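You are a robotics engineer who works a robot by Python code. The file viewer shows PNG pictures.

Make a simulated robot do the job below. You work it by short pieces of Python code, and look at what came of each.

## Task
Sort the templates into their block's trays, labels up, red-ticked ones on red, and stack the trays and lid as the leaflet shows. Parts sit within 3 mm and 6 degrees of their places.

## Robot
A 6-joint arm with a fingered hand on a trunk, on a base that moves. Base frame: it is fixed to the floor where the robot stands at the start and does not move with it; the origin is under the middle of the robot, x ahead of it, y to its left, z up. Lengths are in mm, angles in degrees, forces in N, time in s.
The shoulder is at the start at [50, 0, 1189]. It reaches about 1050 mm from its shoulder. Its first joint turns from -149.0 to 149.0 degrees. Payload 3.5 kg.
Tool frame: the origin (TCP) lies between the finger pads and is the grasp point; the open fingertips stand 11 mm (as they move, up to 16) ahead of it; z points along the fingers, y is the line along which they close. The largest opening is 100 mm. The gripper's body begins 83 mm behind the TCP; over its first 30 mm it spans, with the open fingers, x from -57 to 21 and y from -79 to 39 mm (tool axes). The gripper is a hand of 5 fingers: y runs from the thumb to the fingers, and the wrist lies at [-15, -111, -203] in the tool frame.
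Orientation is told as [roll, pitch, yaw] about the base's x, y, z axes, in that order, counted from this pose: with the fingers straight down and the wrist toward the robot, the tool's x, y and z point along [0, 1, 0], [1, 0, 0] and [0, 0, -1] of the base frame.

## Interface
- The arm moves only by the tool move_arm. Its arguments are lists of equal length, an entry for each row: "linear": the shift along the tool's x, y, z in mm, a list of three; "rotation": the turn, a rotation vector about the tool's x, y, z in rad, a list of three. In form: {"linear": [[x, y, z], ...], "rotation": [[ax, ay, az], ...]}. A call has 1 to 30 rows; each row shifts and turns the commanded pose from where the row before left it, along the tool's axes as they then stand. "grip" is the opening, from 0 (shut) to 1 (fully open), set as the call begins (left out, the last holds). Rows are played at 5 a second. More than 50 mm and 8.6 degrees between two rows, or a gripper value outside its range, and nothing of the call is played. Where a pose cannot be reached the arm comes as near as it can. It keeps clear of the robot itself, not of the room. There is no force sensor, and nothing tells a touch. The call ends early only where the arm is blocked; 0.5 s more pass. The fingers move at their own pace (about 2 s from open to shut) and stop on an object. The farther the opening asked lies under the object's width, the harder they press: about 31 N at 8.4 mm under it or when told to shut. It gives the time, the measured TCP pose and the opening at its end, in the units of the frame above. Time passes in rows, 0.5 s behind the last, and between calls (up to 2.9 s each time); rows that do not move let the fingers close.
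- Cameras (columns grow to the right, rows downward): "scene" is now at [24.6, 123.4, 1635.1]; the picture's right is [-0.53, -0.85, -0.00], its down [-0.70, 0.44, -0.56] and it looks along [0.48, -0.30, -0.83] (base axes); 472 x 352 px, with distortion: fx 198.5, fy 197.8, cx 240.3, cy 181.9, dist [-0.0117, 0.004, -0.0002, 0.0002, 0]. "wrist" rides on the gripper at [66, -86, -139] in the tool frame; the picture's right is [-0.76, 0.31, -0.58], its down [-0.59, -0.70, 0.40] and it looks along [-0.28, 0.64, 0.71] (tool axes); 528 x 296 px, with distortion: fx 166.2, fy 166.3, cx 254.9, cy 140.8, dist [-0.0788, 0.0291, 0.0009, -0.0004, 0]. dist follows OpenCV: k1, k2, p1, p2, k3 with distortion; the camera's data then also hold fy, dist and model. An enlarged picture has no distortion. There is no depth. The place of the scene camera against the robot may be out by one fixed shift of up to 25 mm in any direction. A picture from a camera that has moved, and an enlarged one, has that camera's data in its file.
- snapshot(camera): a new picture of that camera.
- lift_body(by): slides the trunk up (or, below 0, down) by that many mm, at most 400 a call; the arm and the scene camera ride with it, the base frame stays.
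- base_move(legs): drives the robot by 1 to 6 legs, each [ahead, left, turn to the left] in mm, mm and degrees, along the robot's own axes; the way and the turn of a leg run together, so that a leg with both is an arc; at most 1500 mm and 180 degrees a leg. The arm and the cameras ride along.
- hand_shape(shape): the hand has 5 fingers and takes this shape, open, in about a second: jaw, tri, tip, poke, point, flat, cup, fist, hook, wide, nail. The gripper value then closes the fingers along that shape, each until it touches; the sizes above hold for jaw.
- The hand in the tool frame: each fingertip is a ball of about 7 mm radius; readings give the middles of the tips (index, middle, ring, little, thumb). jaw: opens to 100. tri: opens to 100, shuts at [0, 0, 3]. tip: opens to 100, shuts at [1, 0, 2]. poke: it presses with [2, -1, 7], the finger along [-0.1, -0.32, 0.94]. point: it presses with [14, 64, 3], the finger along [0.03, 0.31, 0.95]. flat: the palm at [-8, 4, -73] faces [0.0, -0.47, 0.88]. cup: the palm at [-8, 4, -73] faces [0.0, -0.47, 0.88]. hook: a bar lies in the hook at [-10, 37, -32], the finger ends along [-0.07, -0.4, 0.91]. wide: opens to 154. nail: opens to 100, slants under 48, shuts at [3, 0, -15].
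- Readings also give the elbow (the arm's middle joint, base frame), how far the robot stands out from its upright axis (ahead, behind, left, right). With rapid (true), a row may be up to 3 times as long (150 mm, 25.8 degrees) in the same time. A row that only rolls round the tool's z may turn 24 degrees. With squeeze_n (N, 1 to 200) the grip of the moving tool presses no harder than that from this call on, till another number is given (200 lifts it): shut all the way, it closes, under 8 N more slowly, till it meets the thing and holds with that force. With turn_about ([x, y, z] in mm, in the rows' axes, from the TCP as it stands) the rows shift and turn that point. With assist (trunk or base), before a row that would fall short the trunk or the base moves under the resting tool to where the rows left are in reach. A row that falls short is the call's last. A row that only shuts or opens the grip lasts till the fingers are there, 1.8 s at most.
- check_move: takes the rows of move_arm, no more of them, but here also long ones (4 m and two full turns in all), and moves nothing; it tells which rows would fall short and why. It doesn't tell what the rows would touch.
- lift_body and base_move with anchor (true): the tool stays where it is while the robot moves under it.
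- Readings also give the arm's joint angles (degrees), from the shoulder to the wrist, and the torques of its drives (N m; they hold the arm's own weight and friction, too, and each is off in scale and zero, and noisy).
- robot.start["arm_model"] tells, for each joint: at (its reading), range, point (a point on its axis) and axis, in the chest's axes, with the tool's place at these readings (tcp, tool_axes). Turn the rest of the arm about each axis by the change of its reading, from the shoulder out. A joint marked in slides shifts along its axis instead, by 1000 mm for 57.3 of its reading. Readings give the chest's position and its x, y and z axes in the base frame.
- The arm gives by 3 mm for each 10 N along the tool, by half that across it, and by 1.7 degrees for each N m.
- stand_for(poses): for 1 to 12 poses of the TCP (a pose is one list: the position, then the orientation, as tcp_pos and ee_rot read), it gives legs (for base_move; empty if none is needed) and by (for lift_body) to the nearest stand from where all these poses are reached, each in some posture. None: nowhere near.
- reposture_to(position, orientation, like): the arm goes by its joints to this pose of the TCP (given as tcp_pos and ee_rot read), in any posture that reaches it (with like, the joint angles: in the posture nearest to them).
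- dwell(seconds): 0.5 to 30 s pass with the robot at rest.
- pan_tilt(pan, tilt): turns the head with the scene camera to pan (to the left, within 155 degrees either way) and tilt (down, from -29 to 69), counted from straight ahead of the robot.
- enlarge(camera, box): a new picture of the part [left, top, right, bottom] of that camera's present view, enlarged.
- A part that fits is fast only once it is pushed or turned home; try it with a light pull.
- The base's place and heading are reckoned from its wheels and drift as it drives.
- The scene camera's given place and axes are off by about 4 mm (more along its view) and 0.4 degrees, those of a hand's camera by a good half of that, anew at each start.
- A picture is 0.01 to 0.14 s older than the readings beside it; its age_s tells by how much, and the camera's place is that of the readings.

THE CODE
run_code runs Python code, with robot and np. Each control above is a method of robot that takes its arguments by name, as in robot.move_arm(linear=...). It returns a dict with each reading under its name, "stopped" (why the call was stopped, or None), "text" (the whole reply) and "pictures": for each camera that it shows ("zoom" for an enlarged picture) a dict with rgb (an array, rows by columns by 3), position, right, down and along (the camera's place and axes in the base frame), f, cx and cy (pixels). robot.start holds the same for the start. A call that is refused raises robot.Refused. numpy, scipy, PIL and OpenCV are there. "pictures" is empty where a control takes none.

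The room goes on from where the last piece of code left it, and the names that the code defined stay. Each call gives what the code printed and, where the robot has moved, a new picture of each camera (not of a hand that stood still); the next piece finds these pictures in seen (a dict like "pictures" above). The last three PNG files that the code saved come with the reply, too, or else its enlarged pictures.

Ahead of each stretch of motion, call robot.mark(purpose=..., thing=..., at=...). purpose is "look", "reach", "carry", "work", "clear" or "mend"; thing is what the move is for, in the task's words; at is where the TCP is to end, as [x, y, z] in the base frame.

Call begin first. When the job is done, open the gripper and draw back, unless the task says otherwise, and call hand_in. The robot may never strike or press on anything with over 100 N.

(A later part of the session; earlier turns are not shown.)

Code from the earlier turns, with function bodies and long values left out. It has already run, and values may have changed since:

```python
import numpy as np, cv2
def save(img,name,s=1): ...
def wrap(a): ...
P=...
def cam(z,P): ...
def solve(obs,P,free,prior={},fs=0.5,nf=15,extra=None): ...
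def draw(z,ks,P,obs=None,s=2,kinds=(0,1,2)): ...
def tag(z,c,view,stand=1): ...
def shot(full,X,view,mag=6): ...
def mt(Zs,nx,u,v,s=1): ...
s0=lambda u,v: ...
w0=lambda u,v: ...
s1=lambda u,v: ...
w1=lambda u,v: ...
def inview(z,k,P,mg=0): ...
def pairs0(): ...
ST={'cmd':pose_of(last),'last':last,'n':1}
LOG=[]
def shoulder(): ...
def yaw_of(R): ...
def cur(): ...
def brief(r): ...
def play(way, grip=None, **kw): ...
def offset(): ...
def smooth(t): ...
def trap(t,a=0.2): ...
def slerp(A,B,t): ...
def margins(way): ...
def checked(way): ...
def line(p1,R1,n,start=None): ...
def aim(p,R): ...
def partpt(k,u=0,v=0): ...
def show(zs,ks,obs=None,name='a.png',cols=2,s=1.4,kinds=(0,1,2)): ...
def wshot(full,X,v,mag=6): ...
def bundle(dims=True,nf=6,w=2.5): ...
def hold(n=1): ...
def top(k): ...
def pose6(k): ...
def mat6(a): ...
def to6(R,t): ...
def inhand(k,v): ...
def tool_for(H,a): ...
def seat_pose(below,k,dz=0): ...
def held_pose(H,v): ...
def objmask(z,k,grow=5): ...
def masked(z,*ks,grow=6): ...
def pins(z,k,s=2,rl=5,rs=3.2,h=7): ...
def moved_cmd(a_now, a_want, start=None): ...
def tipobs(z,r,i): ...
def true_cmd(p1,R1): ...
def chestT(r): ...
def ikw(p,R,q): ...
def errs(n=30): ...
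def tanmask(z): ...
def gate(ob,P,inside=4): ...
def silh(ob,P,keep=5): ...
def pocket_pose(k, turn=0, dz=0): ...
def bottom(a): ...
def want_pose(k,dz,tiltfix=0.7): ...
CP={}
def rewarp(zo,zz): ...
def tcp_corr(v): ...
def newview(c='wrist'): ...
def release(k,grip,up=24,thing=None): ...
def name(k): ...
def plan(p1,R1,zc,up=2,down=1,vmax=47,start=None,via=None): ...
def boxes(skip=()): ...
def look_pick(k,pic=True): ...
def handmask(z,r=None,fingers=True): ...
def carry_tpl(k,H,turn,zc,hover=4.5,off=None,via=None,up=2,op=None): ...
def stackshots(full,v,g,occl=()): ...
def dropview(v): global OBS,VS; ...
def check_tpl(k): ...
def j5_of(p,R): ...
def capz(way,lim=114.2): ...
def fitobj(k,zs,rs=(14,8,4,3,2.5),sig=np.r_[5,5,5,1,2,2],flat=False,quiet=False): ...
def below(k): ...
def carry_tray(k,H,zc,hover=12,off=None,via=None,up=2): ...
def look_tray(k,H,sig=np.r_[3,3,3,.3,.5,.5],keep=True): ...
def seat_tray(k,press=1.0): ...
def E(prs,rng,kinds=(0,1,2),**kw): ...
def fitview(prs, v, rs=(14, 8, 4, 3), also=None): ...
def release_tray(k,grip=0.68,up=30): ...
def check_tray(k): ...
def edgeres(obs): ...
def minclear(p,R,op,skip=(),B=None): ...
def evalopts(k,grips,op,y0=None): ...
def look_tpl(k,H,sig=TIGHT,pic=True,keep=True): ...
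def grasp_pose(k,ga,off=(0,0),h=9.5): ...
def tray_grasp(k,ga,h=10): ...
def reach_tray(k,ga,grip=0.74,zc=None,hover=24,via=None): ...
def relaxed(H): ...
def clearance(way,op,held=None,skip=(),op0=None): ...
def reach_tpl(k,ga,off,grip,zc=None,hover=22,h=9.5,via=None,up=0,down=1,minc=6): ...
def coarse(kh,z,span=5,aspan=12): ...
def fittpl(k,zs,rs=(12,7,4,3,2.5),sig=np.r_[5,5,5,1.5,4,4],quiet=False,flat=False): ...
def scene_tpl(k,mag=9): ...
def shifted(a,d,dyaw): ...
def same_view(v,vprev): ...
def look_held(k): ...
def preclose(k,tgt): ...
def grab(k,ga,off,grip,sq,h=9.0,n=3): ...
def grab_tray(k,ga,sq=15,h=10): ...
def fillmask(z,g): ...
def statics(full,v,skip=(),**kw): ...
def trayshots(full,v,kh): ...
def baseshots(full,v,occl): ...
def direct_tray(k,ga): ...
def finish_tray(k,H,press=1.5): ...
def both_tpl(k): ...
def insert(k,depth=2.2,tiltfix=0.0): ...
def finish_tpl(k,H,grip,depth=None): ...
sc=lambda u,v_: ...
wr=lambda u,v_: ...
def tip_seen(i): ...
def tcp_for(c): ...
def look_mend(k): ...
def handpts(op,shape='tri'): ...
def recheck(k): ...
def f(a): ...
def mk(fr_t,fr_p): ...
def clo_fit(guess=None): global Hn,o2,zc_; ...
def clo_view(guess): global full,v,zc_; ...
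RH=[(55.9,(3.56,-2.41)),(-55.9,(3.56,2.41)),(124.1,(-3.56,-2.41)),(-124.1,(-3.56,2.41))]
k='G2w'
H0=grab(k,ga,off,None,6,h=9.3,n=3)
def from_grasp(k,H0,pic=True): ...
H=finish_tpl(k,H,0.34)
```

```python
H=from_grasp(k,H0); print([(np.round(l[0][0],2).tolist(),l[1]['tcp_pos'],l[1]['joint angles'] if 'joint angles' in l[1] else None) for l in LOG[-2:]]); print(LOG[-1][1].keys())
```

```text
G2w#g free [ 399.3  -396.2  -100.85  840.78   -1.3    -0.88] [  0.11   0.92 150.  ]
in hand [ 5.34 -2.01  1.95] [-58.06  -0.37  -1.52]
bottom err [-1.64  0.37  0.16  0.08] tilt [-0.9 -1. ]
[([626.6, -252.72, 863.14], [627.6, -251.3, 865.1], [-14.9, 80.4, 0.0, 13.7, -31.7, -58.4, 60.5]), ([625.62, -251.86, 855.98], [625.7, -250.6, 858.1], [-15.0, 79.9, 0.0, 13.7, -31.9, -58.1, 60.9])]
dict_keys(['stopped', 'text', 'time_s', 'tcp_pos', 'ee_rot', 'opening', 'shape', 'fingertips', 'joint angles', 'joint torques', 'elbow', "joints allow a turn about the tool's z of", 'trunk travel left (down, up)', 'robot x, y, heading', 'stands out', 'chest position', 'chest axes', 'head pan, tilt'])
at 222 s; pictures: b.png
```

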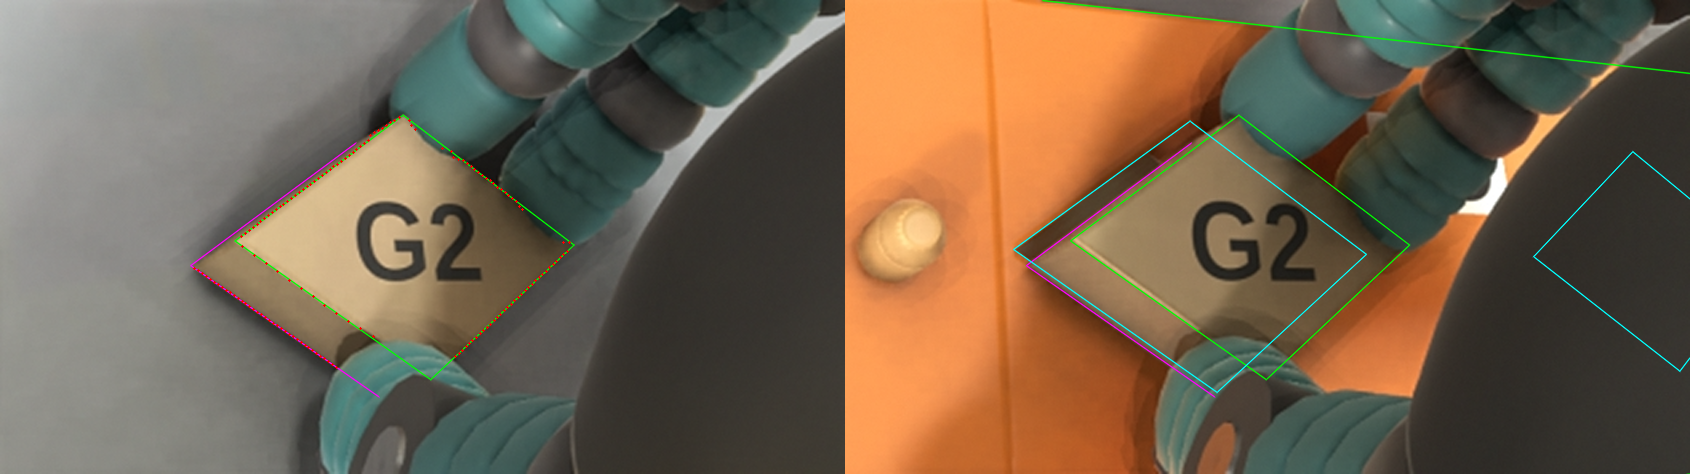

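```python
a=P[k+'#h'];c1=moved_cmd(a,shifted(a,np.array([1.5,-0.4,0.3]),0));c2=moved_cmd(a,shifted(a,np.array([1.5,-0.4,-0.6]),0))
play([c1,c2]);H2=look_tpl(k,H,keep=False);H=from_grasp(k,H0)
```

```text
t 223.1 tcp [628.2, -250.7, 857.5] [0.2, 0.4, -33.8] open 20.6 tips [[8.4, 14.5, 4.2], [-9.3, 14.1, 4.0], [0.5, -20.3, 2.7]] q [-14.9, 79.8, 0.0, 13.8, -31.8, -57.9, 60.8] 
vw117 [-0.21  0.9  -2.76  0.08  0.07  0.03] [  0.13   1.   305.  ] [-0.1   0.24  0.05]
G2w#h free [ 628.64 -245.24  -92.92  853.56   -0.86   -0.8 ] [  0.52   0.66 142.  ]
in hand [ 5.68 -2.27  1.94] [-59.15  -0.39  -1.5 ]
free fit diff [-0.17  0.51  0.02  0.88  0.23  0.07]
bottom err [ 0.8  -0.54 -2.89 -1.08] tilt [-0.9 -0.8] tcp [ 627.38 -251.23  855.47] tcp-cmd [0.26 1.03 0.1 ]
G2w#g free [ 399.3  -396.2  -100.85  840.78   -1.3    -0.88] [  0.11   0.92 150.  ]
in hand [ 5.34 -2.01  1.95] [-58.06  -0.37  -1.52]
bottom err [ 0.83 -0.96 -2.9   0.01] tilt [-0.8 -0.8]
at 223 s; pictures: scene, wrist, a.png, b.png
```

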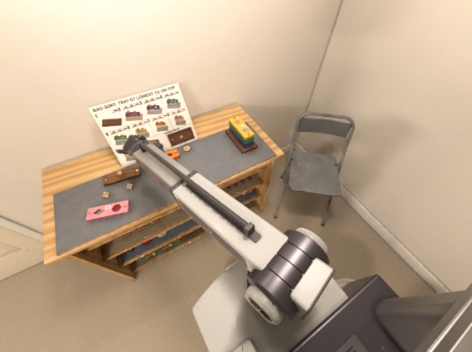

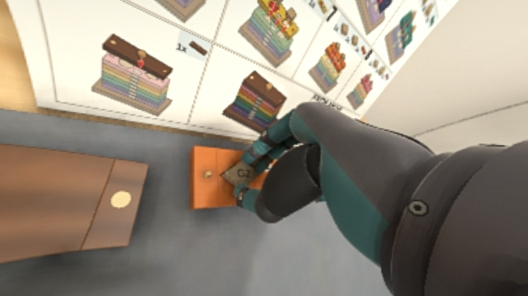

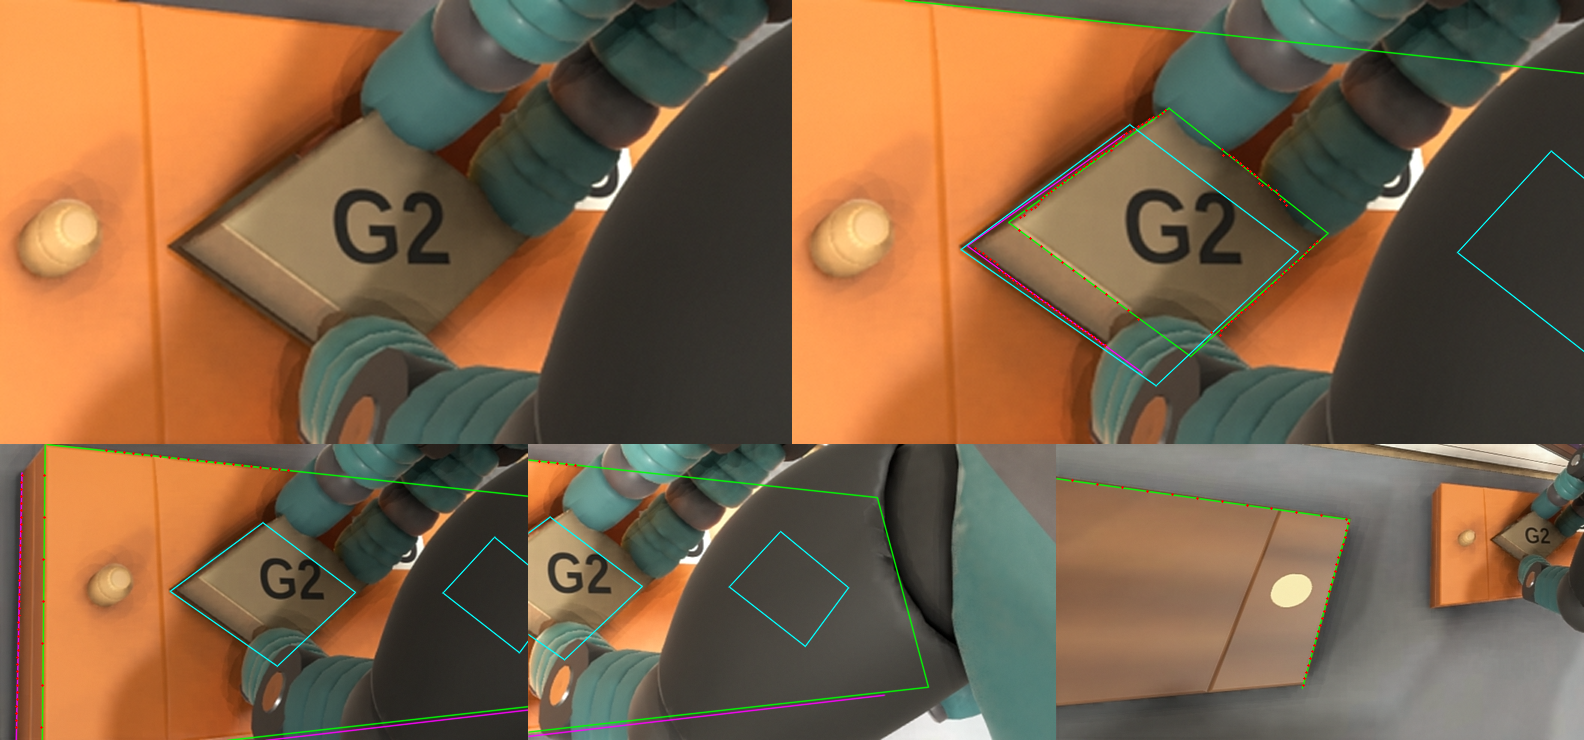

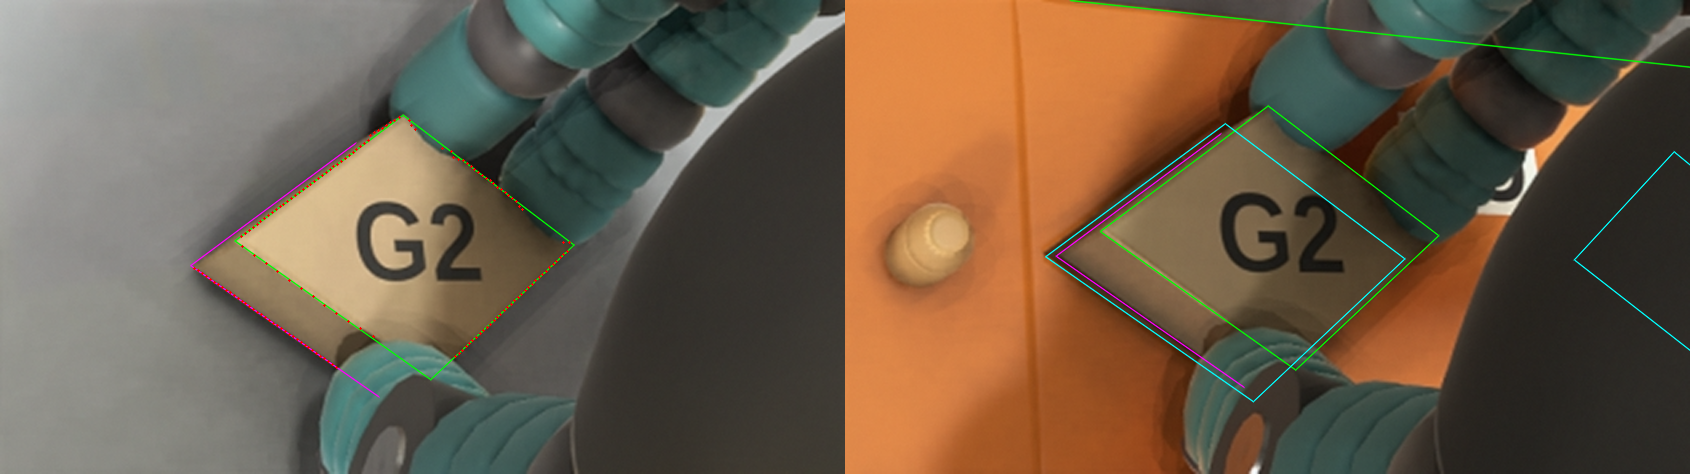

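```python
release(k,0.35);check_tpl(k);print(P['G2#s'])
```

```text
t 225.2 tcp [628.1, -251.0, 880.8] [0.2, 0.4, -33.8] open 33.5 tips [[8.7, 23.7, 4.0], [-9.0, 25.2, 4.4], [0.1, -25.2, 3.4]] q [-15.0, 81.7, 0.0, 13.6, -31.3, -59.6, 59.7] 
vw118 [-0.17  0.13 -1.79  0.05  0.04 -0.01] [  0.11   0.99 377.  ] [ 0.02 -0.01  0.01]
[ 626.83270058 -281.8437789    88.17324689  845.58976064    0.            0.        ]
at 225 s; pictures: scene, wrist, c.png
```

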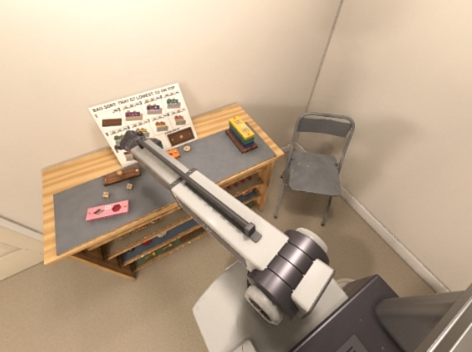

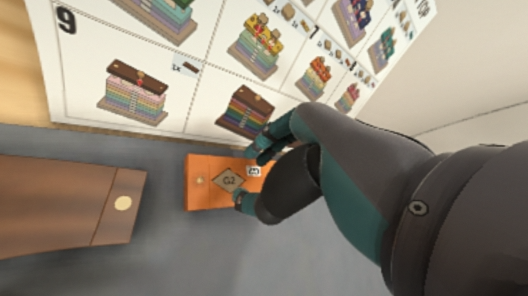

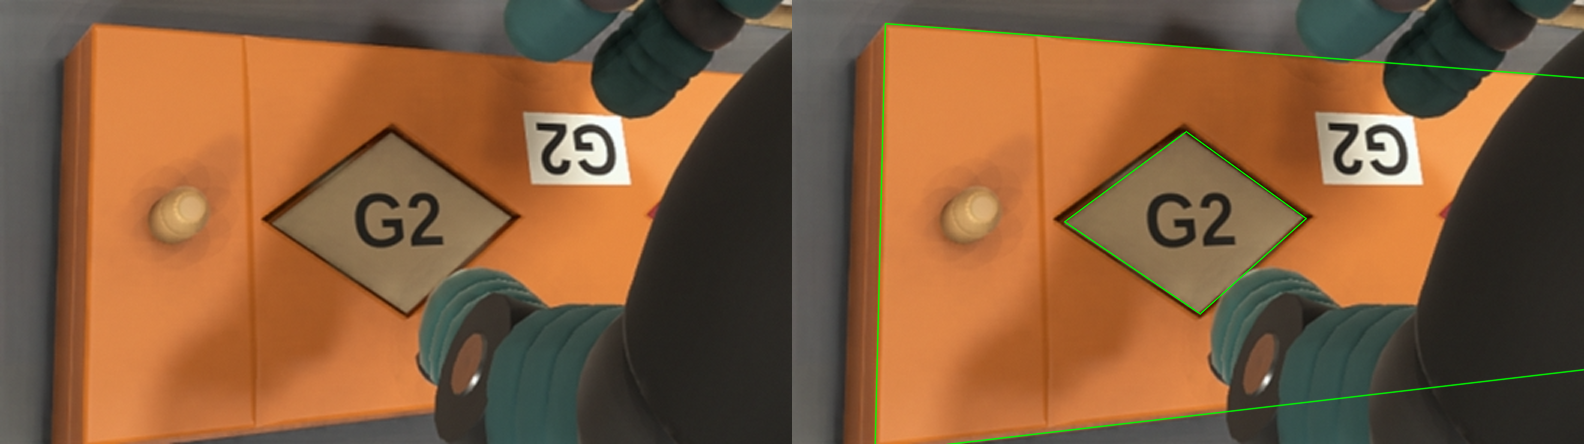

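```python
P['G2']=P['G2#s'][:3].copy()
k='G2r';ga,off=RH[1];reach_tpl(k,ga,off,0.37,zc=892,h=9.3,down=1,via=[-8,0])
```

```text
rows 9 reach 711..791 j5 79.1 rel 83 | every row is in reach
clear . . . . 15knob 18knob . 22G2r 18G2r
t 227.5 tcp [556.5, 21.0, 867.4] [0.1, 0.5, -45.7] open 36.7 tips [[8.1, 24.1, 4.5], [-9.4, 25.6, 4.6], [-0.4, -25.9, 3.4]] q [-37.0, 81.5, 0.0, 18.0, -37.0, -78.8, 89.4] 
vw119 [-1.52 -0.75  0.56  0.01 -0.01  0.1 ] [  0.15   0.96 500.  ] 
G2r [551.54  18.36   9.67] moved [-0.19 -0.04 -0.48] tcp-cmd [-0.36  2.03  2.81]
at 228 s; pictures: scene, wrist, a.png
```

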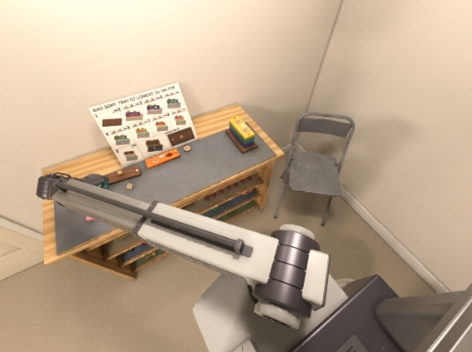

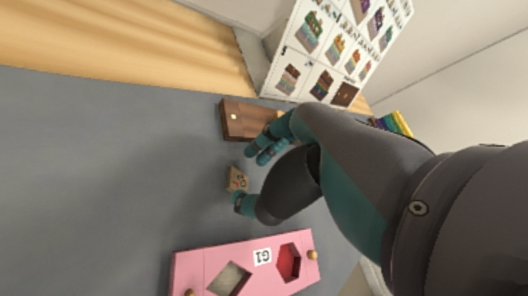

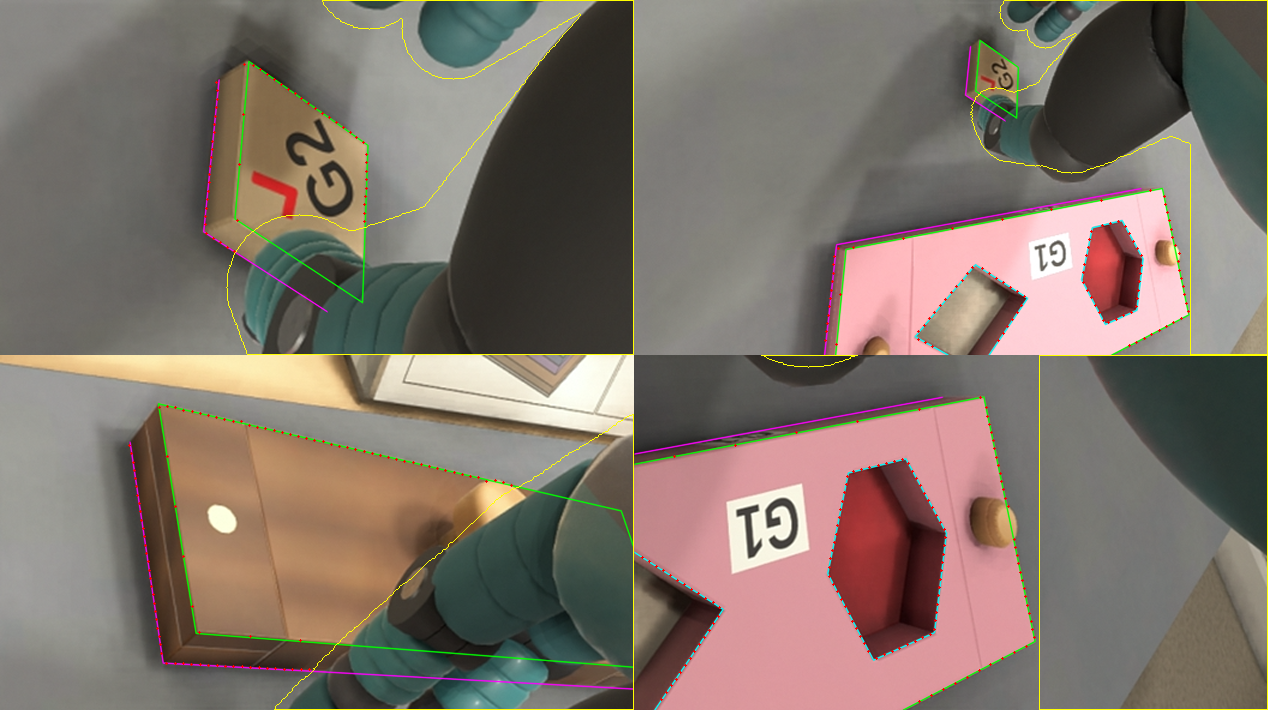

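```python
H0=grab(k,ga,off,None,6,h=9.5,n=3)
```

```text
t 228.6 tcp [557.2, 21.8, 843.3] [-0.1, -0.1, -46.7] open 36.7 tips [[8.1, 24.1, 4.5], [-9.4, 25.6, 4.6], [-0.4, -25.9, 3.4]] q [-37.3, 79.8, 0.0, 18.4, -37.8, -78.4, 91.5] 
vw120 [-1.4   0.32 -0.94  0.05 -0.09  0.07] [  0.21   0.98 374.  ] 
grasp err [0.03 1.05 0.51]
t 230.1 tcp [556.5, 20.3, 842.5] [-0.1, 0.0, -46.7] open 20.0 tips [[7.6, 18.1, 4.9], [-8.1, 17.1, 4.2], [0.6, -16.3, 3.4]] q [-37.2, 79.8, 0.0, 18.4, -37.7, -78.4, 91.4] 
vw121 [-0.38  1.97  0.39  0.04 -0.01  0.15] [  0.18   0.99 332.  ] 
vs before [ 0.08 -0.53 -0.45]
coarse [ 0.6 -0.3  1. ]
G2r#h flat [552.06  18.     9.3  840.54   0.     0.  ] [  0.3   0.9 107. ]
in hand [-4.91  0.88  2.77] [55.92  0.19  0.2 ]
G2r#f free [551.97  18.48   8.88 841.22   0.7    0.22] [  0.14   0.9  107.  ]
moved [ 0.52 -0.36 -0.37  0.    0.    0.  ] tcp [555.02  22.02 843.3 ]
at 230 s; pictures: scene, wrist, a.png
```

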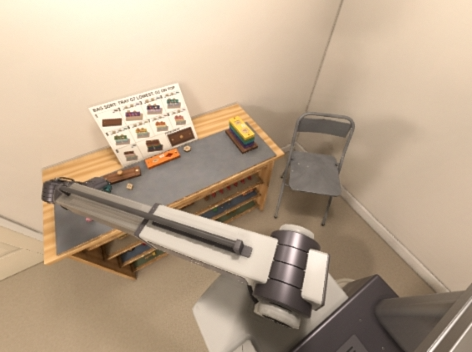

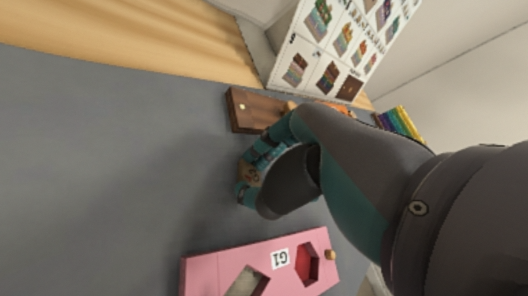

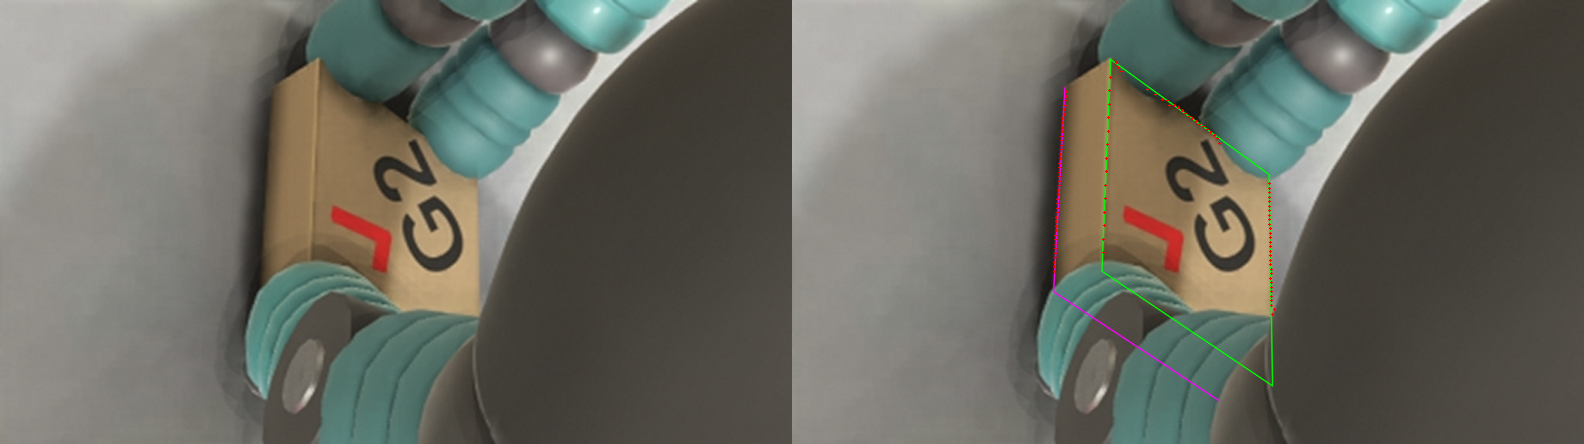

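```python
H0[1][2]-=0.4
carry_tpl(k,H0,0,892,hover=4.5,off=[0.0,1.9,0.5],up=1,via=[-10,0]);H=look_tpl(k,H0)
```

```text
rows 14 reach 662..793 j5 78.9 rel 84 | every row is in reach
clear . . . . 22knob . . . . . . 22G2 10G2pin 4G2
yaw -46 -> 32
t 233.5 tcp [624.6, -316.2, 863.9] [-0.1, -0.1, 32.1] open 19.9 tips [[9.9, 16.7, 3.5], [-9.2, 16.9, 3.9], [0.5, -17.2, 3.6]] q [0.2, 80.0, 0.0, 12.9, 24.8, -50.2, -43.3] 
vw122 [-1.26  0.65  1.12  0.02  0.06  0.08] [  0.16   0.99 618.  ] [ 0.01 -0.03  0.04]
G2r#h free [ 624.81 -319.92   88.24  861.71    0.05    0.17] [  0.32   0.92 107.  ]
in hand [-4.61  0.29  2.36] [55.91  0.21  0.21]
free fit diff [-0.68  0.03 -1.32  1.   -0.76  1.78]
bottom err [-0.91 -1.06  5.26  0.03] tilt [0.  0.2] tcp [ 622.09 -316.18  864.06] tcp-cmd [-0.19  0.85  1.26]
at 233 s; pictures: scene, wrist, a.png
```

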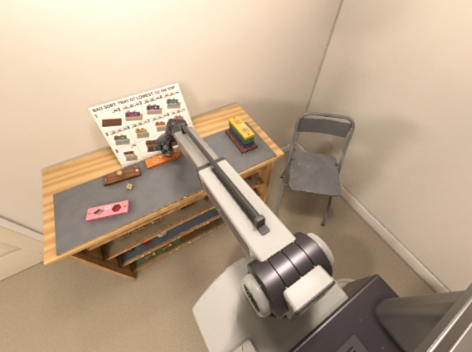

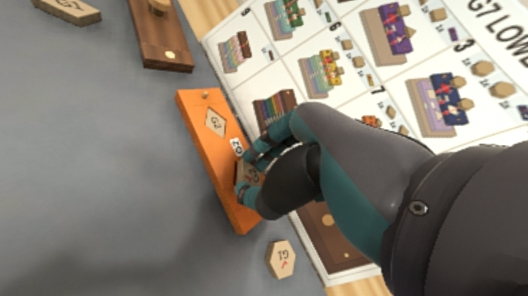

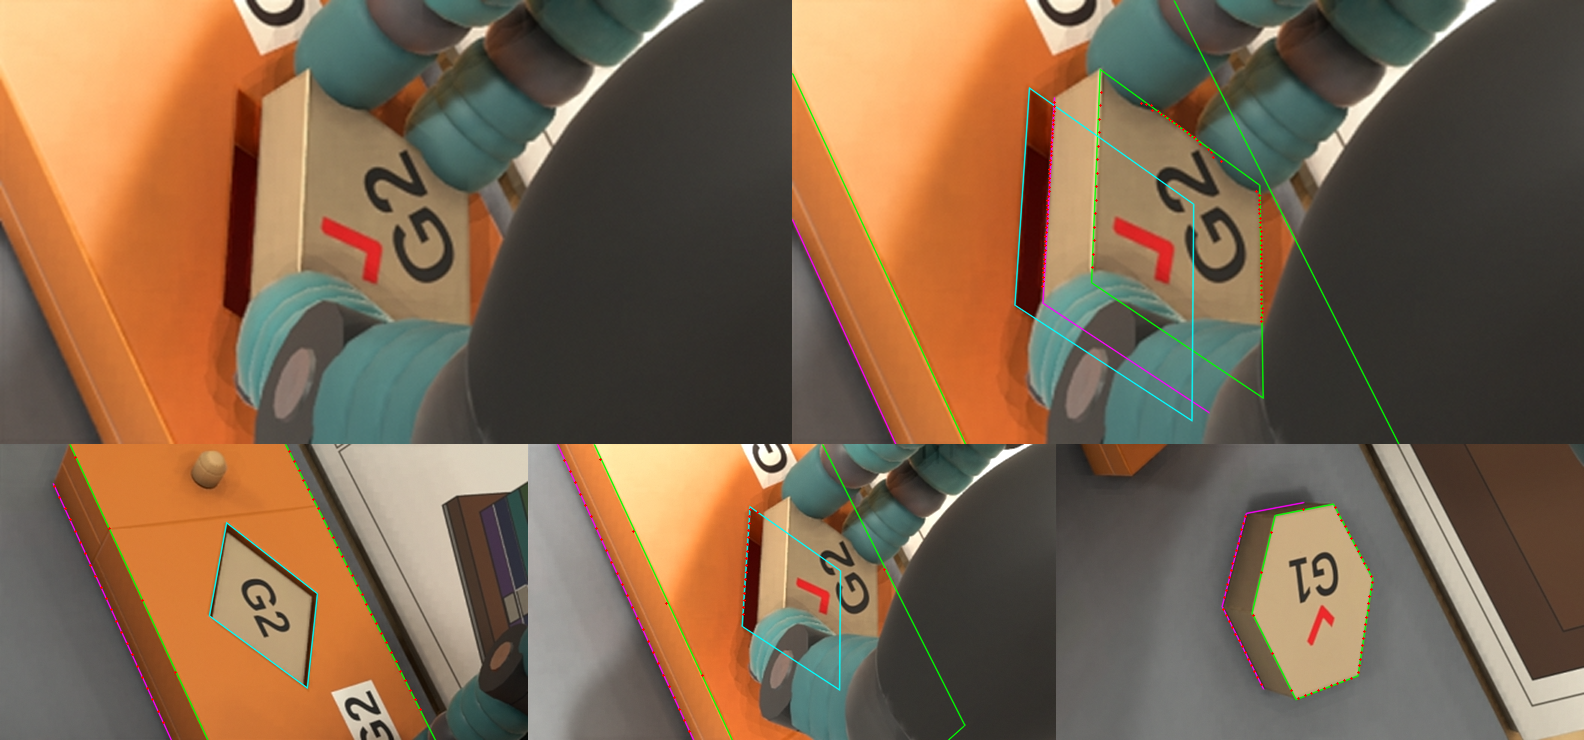

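```python
H=finish_tpl(k,H,0.35)
```

```text
t 235.1 tcp [624.1, -314.4, 857.5] [-0.1, -0.1, 32.1] open 19.0 tips [[9.9, 16.7, 3.5], [-9.2, 16.9, 3.9], [0.0, -17.2, 3.2]] q [0.0, 79.5, 0.0, 12.9, 24.8, -49.6, -43.4] 
vw123 [-0.63  1.02 -0.33 -0.    0.09  0.13] [  0.18   0.99 560.  ] [-0.19  0.05 -0.11]
G2r#h free [ 623.98 -319.48   88.26  854.98    0.02    0.13] [  0.25   0.9  108.  ]
in hand [-5.64 -1.16  2.35] [55.96  0.17  0.2 ]
free fit diff [ 0.14  0.18 -1.22 -0.05 -1.88  1.02]
bottom err [-1.47 -0.68 -1.46  0.16] tilt [0.  0.1] tcp [ 621.94 -314.09  857.33] tcp-cmd [-1.25  1.88  2.61]
tcp over tray 11.74
NOT released
at 235 s; pictures: scene, wrist, a.png
```

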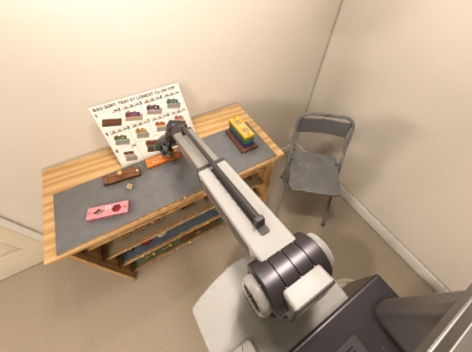

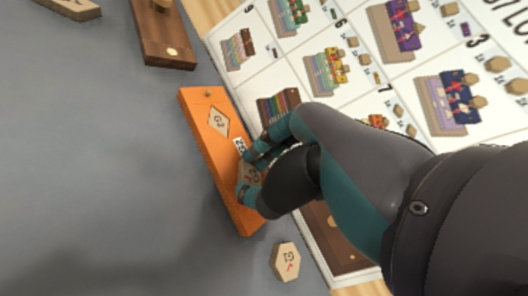

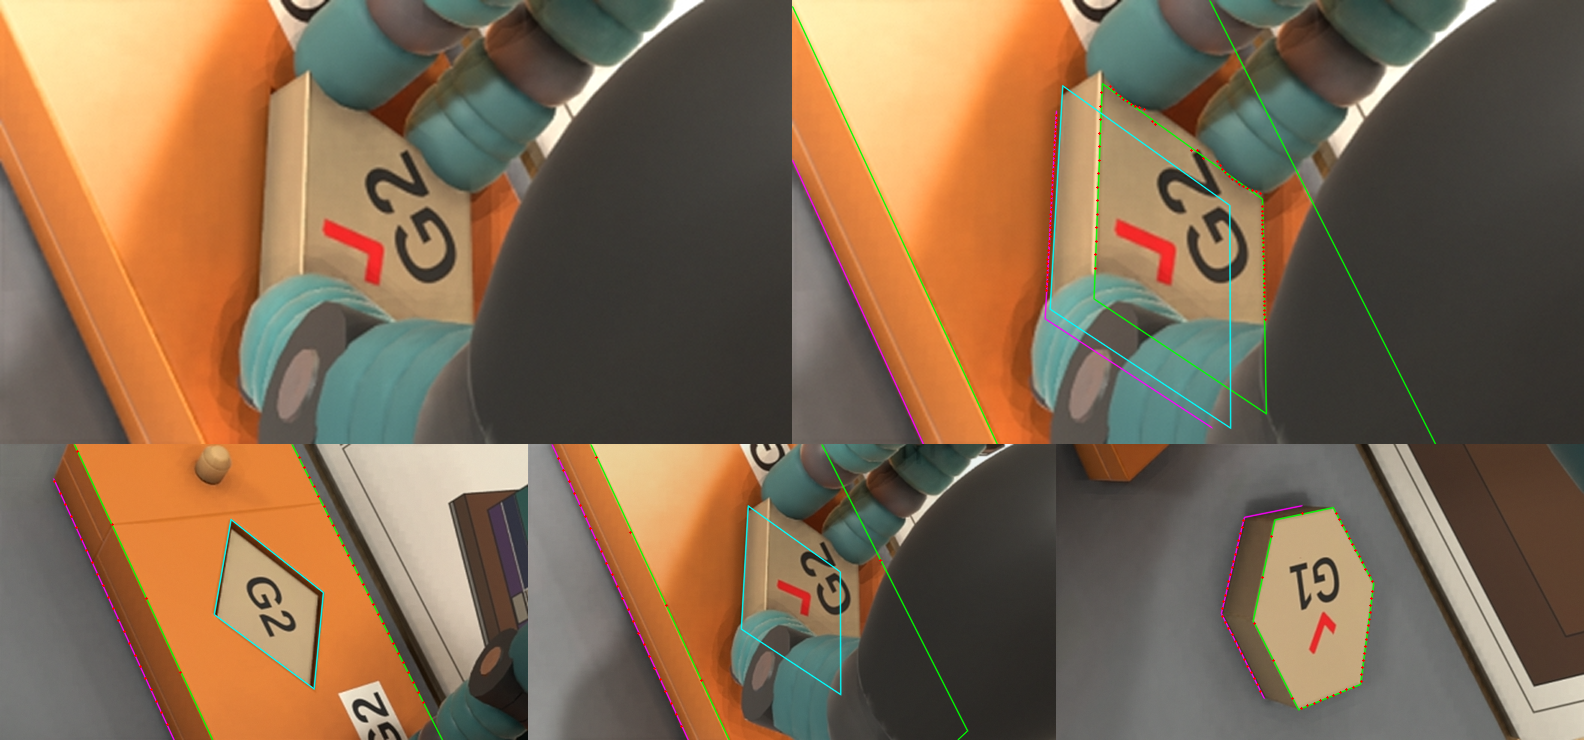

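```python
release(k,0.35);check_tpl(k);print(P['G2#s'])
```

```text
t 237.3 tcp [623.9, -313.3, 879.5] [-0.1, -0.1, 32.1] open 31.6 tips [[8.2, 24.9, 3.8], [-8.6, 24.0, 4.3], [0.0, -24.8, 3.1]] q [0.0, 81.3, 0.0, 12.8, 24.2, -51.2, -42.4] 
vw124 [-0.89  0.74 -0.13 -0.03  0.09  0.22] [  0.15   0.99 534.  ] [-0.06 -0.1   0.01]
[ 626.58924397 -281.92552779   88.11534888  845.58976064    0.            0.        ]
at 237 s; pictures: scene, wrist, c.png
```

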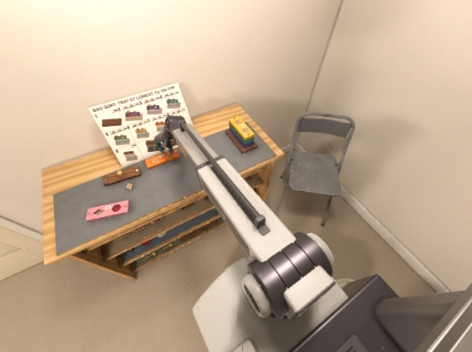

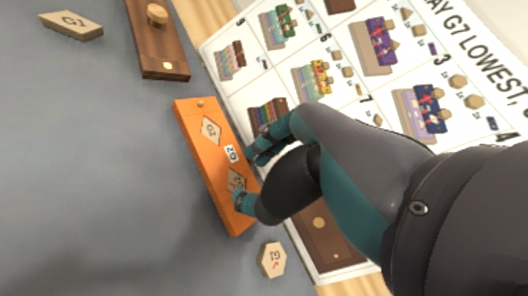

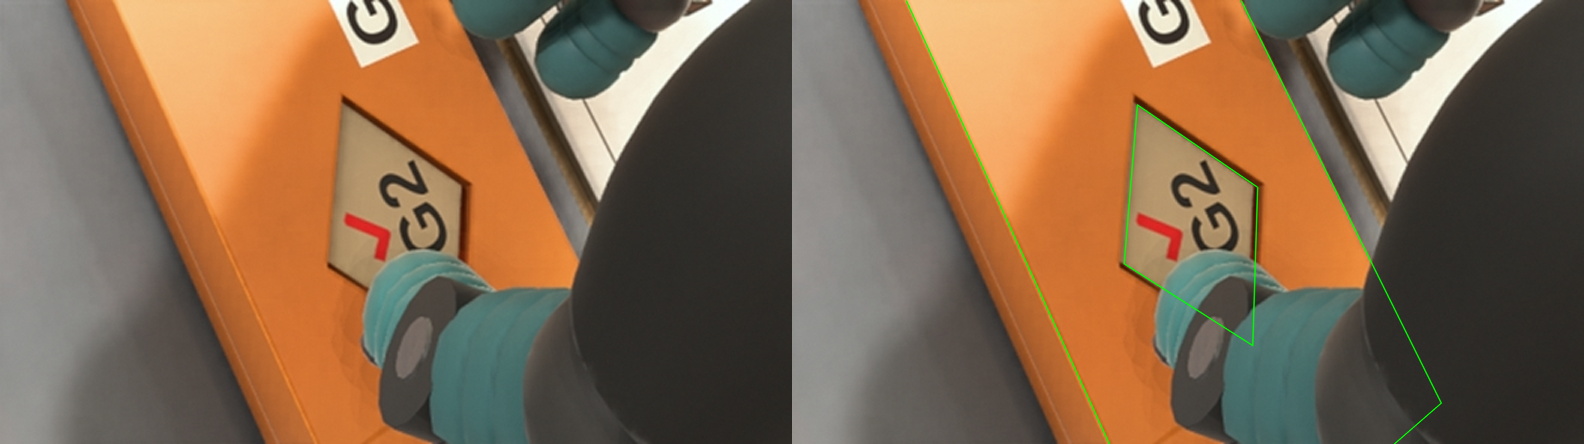

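```python
def direct_tray(k,ga,op=0.74):
    P[k]=P[k+'#s'][:3].copy();tgt,Rg=tray_grasp(k,ga);c1=true_cmd(tgt,Rg)
    way=checked(plan(*c1,zc=ST['cmd'][0][2],up=0,down=3));cl=clearance(way,op*100);assert min(c[0] for c in cl)>3
    robot.mark(purpose='reach',thing='tray '+k,at=tgt.round(1).tolist())
    play(way,grip=op);preclose(k,tgt)
    play(hold(1),grip=0,squeeze_n=15);return look_held(k)
k='G2';H0=direct_tray(k,-90,0.71)
```

```text
rows 9 reach 685..697 j5 50.0 rel 30 | every row is in reach
clear 23G2 23G2 24G2 24G2 19G2 11G2 6G2 5G2 5G2
t 239.7 tcp [628.9, -283.3, 842.5] [0.2, 0.1, -1.9] open 70.9 tips [[7.7, 41.5, 4.1], [-9.3, 41.6, 3.5], [-0.1, -42.9, 2.9]] q [-7.7, 78.2, 0.0, 12.4, -8.4, -42.0, 14.2] 
vw125 [-0.    0.06 -1.08  0.04  0.04  0.08] [  0.14   0.99 277.  ] 
grasp err [-0.82  0.06 -0.59]
t 241.4 tcp [629.0, -283.1, 842.6] [0.2, 0.1, -1.9] open 53.1 tips [[8.4, 33.4, 4.3], [-8.2, 31.8, 4.2], [0.3, -34.8, 3.6]] q [-7.7, 78.2, 0.0, 12.4, -8.4, -41.9, 14.1] 
vw126 [-0.32  0.31 -0.92  0.01  0.04 -0.02] [  0.13   1.   213.  ] 
vs before [-0.34  0.17  0.33]
G2#h [ 626.82 -282.02   87.16  845.59    0.      0.  ] [  0.16   0.98 223.  ]
in hand [-0.11 -0.95 -2.89] [88.94 -0.25 -0.11]
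G2#f [ 626.84 -281.96   87.09  845.54   -0.2    -0.18] [  0.11   0.99 223.  ]
in hand [-0.05 -0.94 -2.84] [88.86 -0.44 -0.29]
moved [ 0.24 -0.09 -0.95  0.    0.    0.  ] tcp [ 627.77 -281.93  842.7 ]
at 241 s; pictures: scene, wrist, a.png
```

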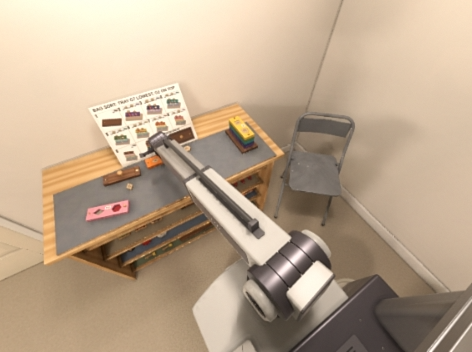

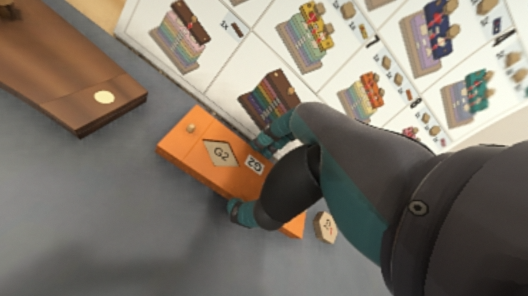

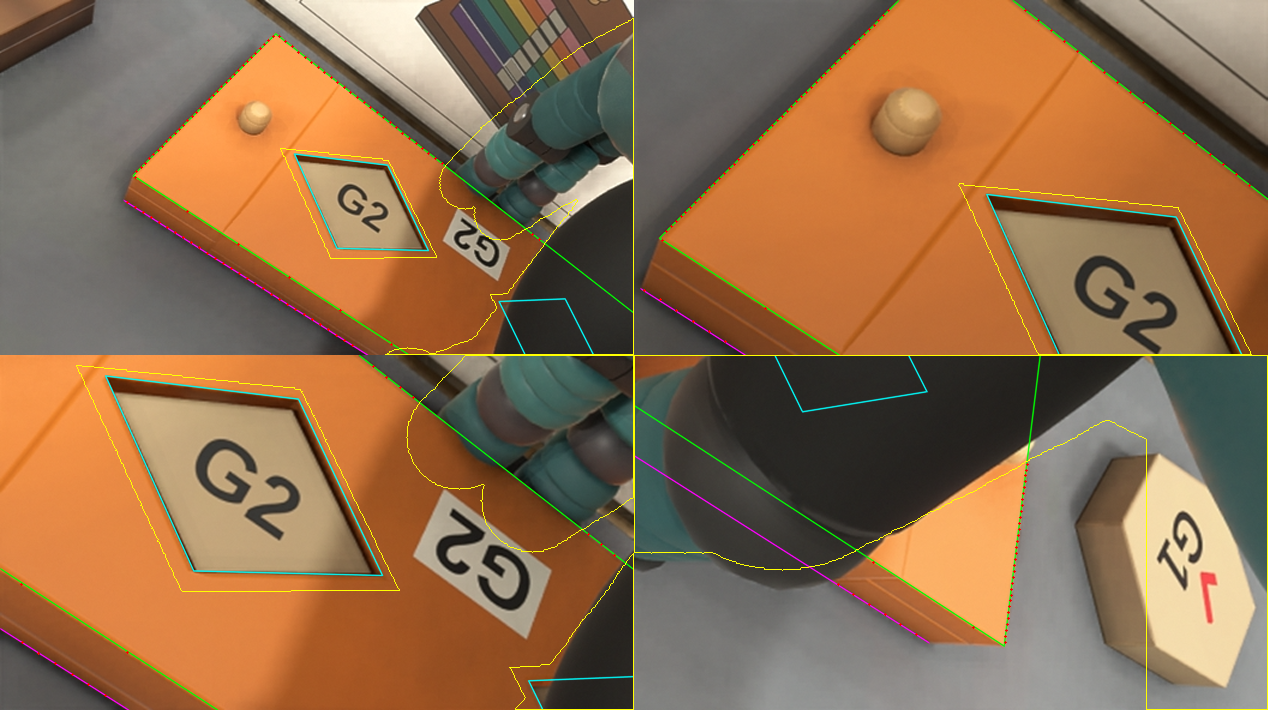

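```python
H0=relaxed(H0)
p1,R1=tool_for(H0,seat_pose(below(k),k,12));print(p1,yaw_of(R1))
best=None
for up,via in ((1,[-15,0]),(2,[-15,0]),(2,[-30,0]),(3,[-30,0])):
    way=capz(plan(p1-np.array([0.4,1.5,-0.5]),R1,zc=max(972,p1[2]+20),up=up,down=1,via=via));cl=clearance(way,57,held=(k,H0),skip=(k,))
    if min(c[0] for c in cl[1:-3])>14: best=(up,via);break
print(best)
if best:
    carry_tray(k,H0,972,off=[0.4,1.5,-0.5],up=best[0],via=best[1]);H=look_tray(k,H0);e1=ST['err'].copy();e=recheck(k)
```

```text
[ 535.42247855 -712.2056112   953.50788424] -90.09968759516354
clear 15leaflet 25leaflet . . . . . . . . . . . 24G3#spin 18G3#spin 11G3#spin 8G3#spin
(1, [-15, 0])
rows 17 reach 635..710 j5 77.4 rel 72 | every row is in reach
clear 16leaflet . . . . . . . . . . . . 24G3#spin 18G3#spin 11G3#spin 8G3#spin
yaw -2 -> -90
t 245.5 tcp [534.4, -711.7, 953.2] [0.1, 0.1, -90.2] open 53.2 tips [[8.4, 33.4, 4.3], [-9.4, 32.8, 4.2], [0.3, -35.8, 2.8]] q [17.6, 87.4, 0.0, 13.2, -35.8, -77.6, 77.5] 
vw127 [-0.71 -0.26 -1.01 -0.    0.01 -0.03] [ 0.11  0.95 80.  ] 
G2#h [ 533.91 -710.81   -0.76  955.42   -0.04    0.73] [  0.06   0.98 223.  ]
in hand [-0.04 -0.75 -2.73] [89.49 -0.81 -0.26]
bottom err [-1.61 -0.31 11.52  0.41] tilt [-0.   0.7] tcp [ 533.94 -711.54  952.69] tcp-cmd [-1.08  2.16 -1.32]
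vw128 [-0.33 -0.96 -1.19 -0.05  0.1   0.01] [  0.19   0.93 184.  ] 
G2#h [ 534.13 -711.64   -0.74  955.38   -0.16    0.85] [  0.07   0.99 223.  ]
bottom err [-1.41 -1.18 11.48  0.42] tcp [ 534.17 -712.39  952.68]
at 246 s; pictures: scene, wrist, a.png, b.png
```

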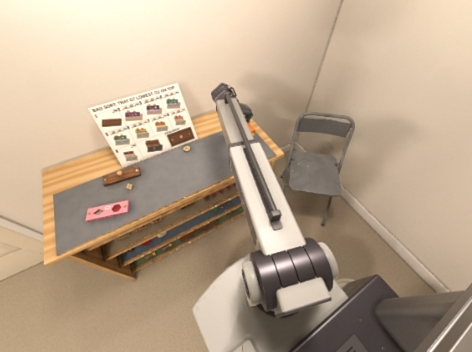

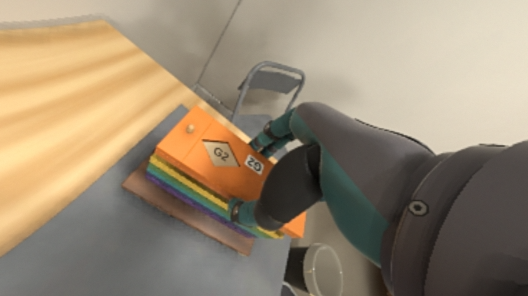

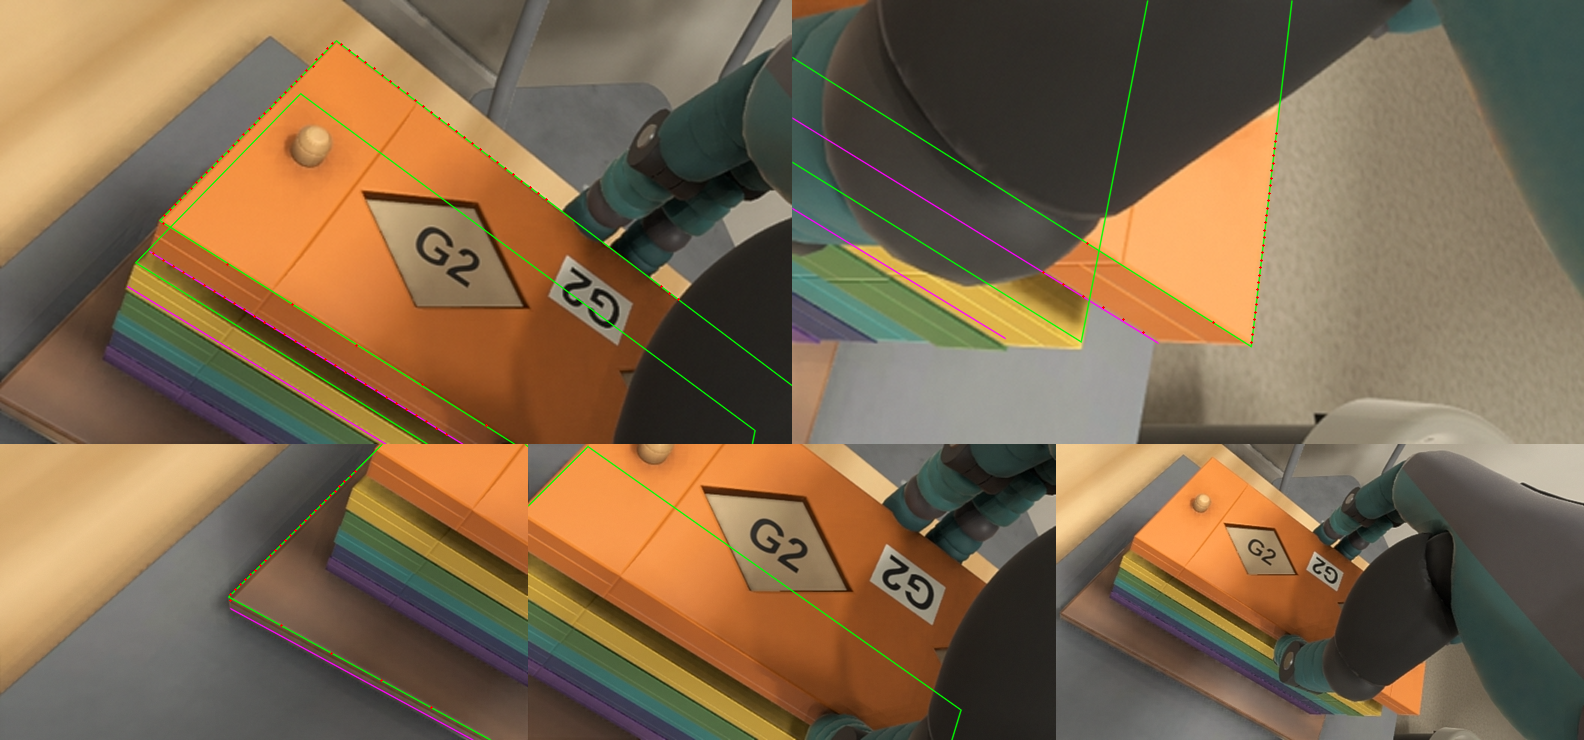

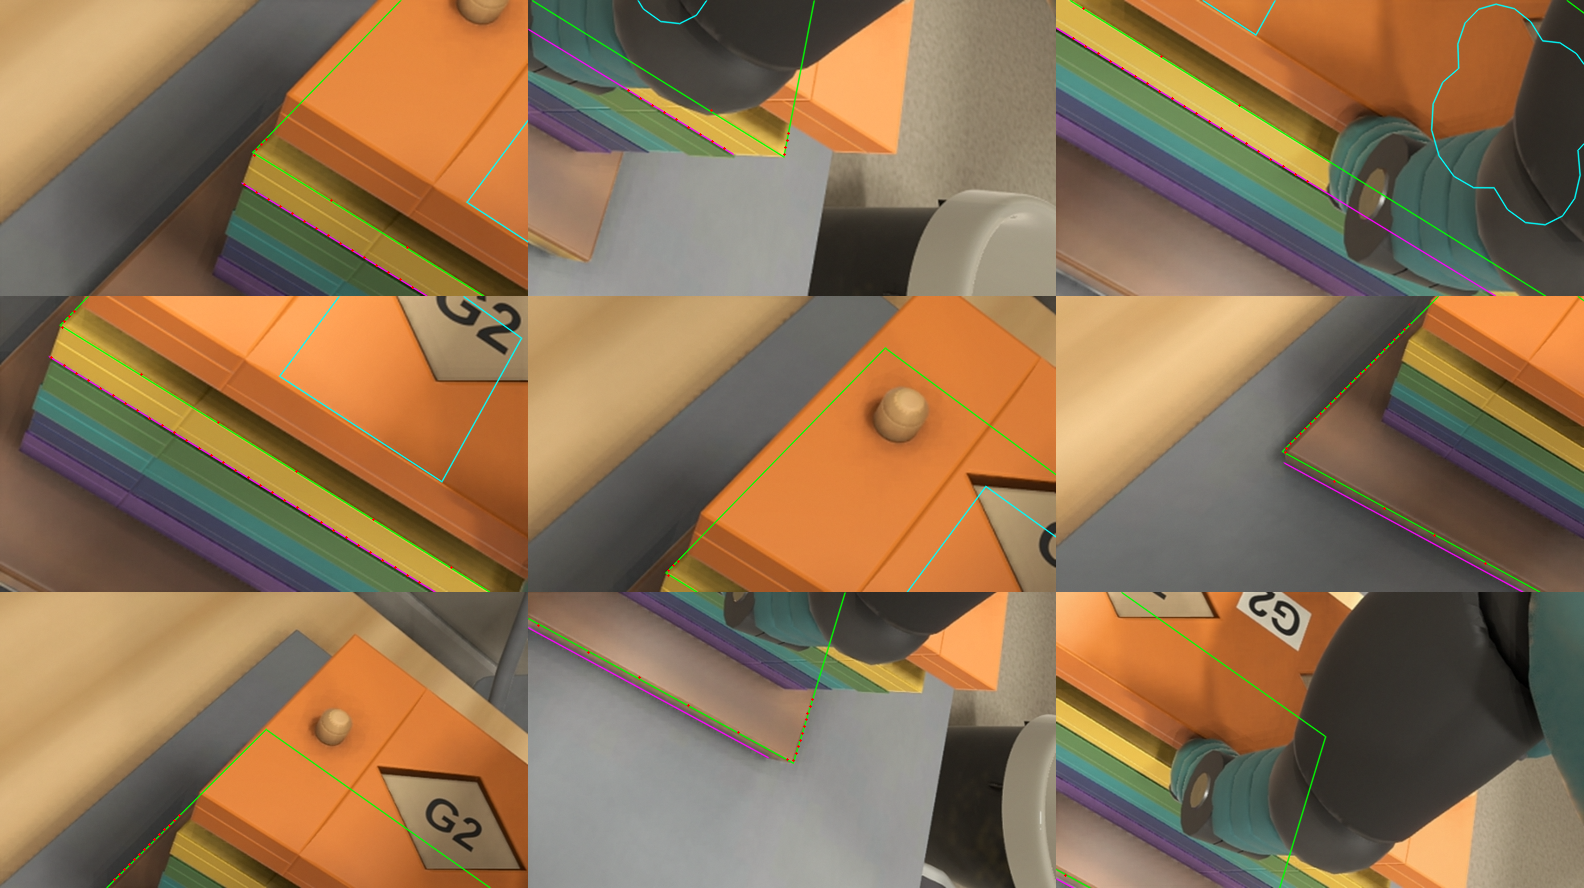

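```python
ST['err']=e;H=inhand(k+'#h',ST['v']);H=finish_tray(k,H)
```

```text
in hand [-0.04 -0.76 -2.7 ] [89.47 -0.85 -0.33]
t 246.8 tcp [536.1, -708.2, 942.6] [0.8, 0.4, -90.8] open 53.3 tips [[8.4, 33.4, 4.3], [-9.4, 32.8, 4.2], [1.4, -34.7, 2.7]] q [17.5, 86.5, 0.0, 13.2, -35.8, -76.6, 79.0] 
vw129 [ 0.3   0.54 -0.    0.03 -0.02 -0.  ] [ 0.14  0.93 74.  ] 
G2#h [ 535.59 -708.58   -1.76  943.86    0.07    0.11] [  0.1    0.98 225.  ]
in hand [ 0.32 -0.65 -2.78] [88.93 -0.92 -0.29]
bottom err [ 0.25  1.95 -0.05 -0.6 ] tilt [0.1 0.1] tcp [ 535.29 -709.21  941.07] tcp-cmd [-0.75  2.9   0.04]
t 248.7 tcp [535.2, -709.2, 971.2] [0.9, 0.3, -90.7] open 67.6 tips [[9.1, 40.4, 3.6], [-9.3, 40.6, 3.7], [0.1, -42.8, 3.6]] q [17.5, 88.9, 0.0, 13.1, -35.4, -78.6, 77.5] 
vw130 [-0.93  0.86 -0.99  0.07  0.04 -0.05] [ 0.17  0.93 72.  ] 
G2#s [ 535.46 -708.53   -1.72  944.      0.      0.  ] [  0.24   0.99 305.  ]
G2#f [ 535.53 -708.76   -1.71  943.62    0.21    0.12] [  0.07   0.98 305.  ]
off base [ 0.52  1.06 -0.18]
at 249 s; pictures: scene, wrist, a.png, c.png
```

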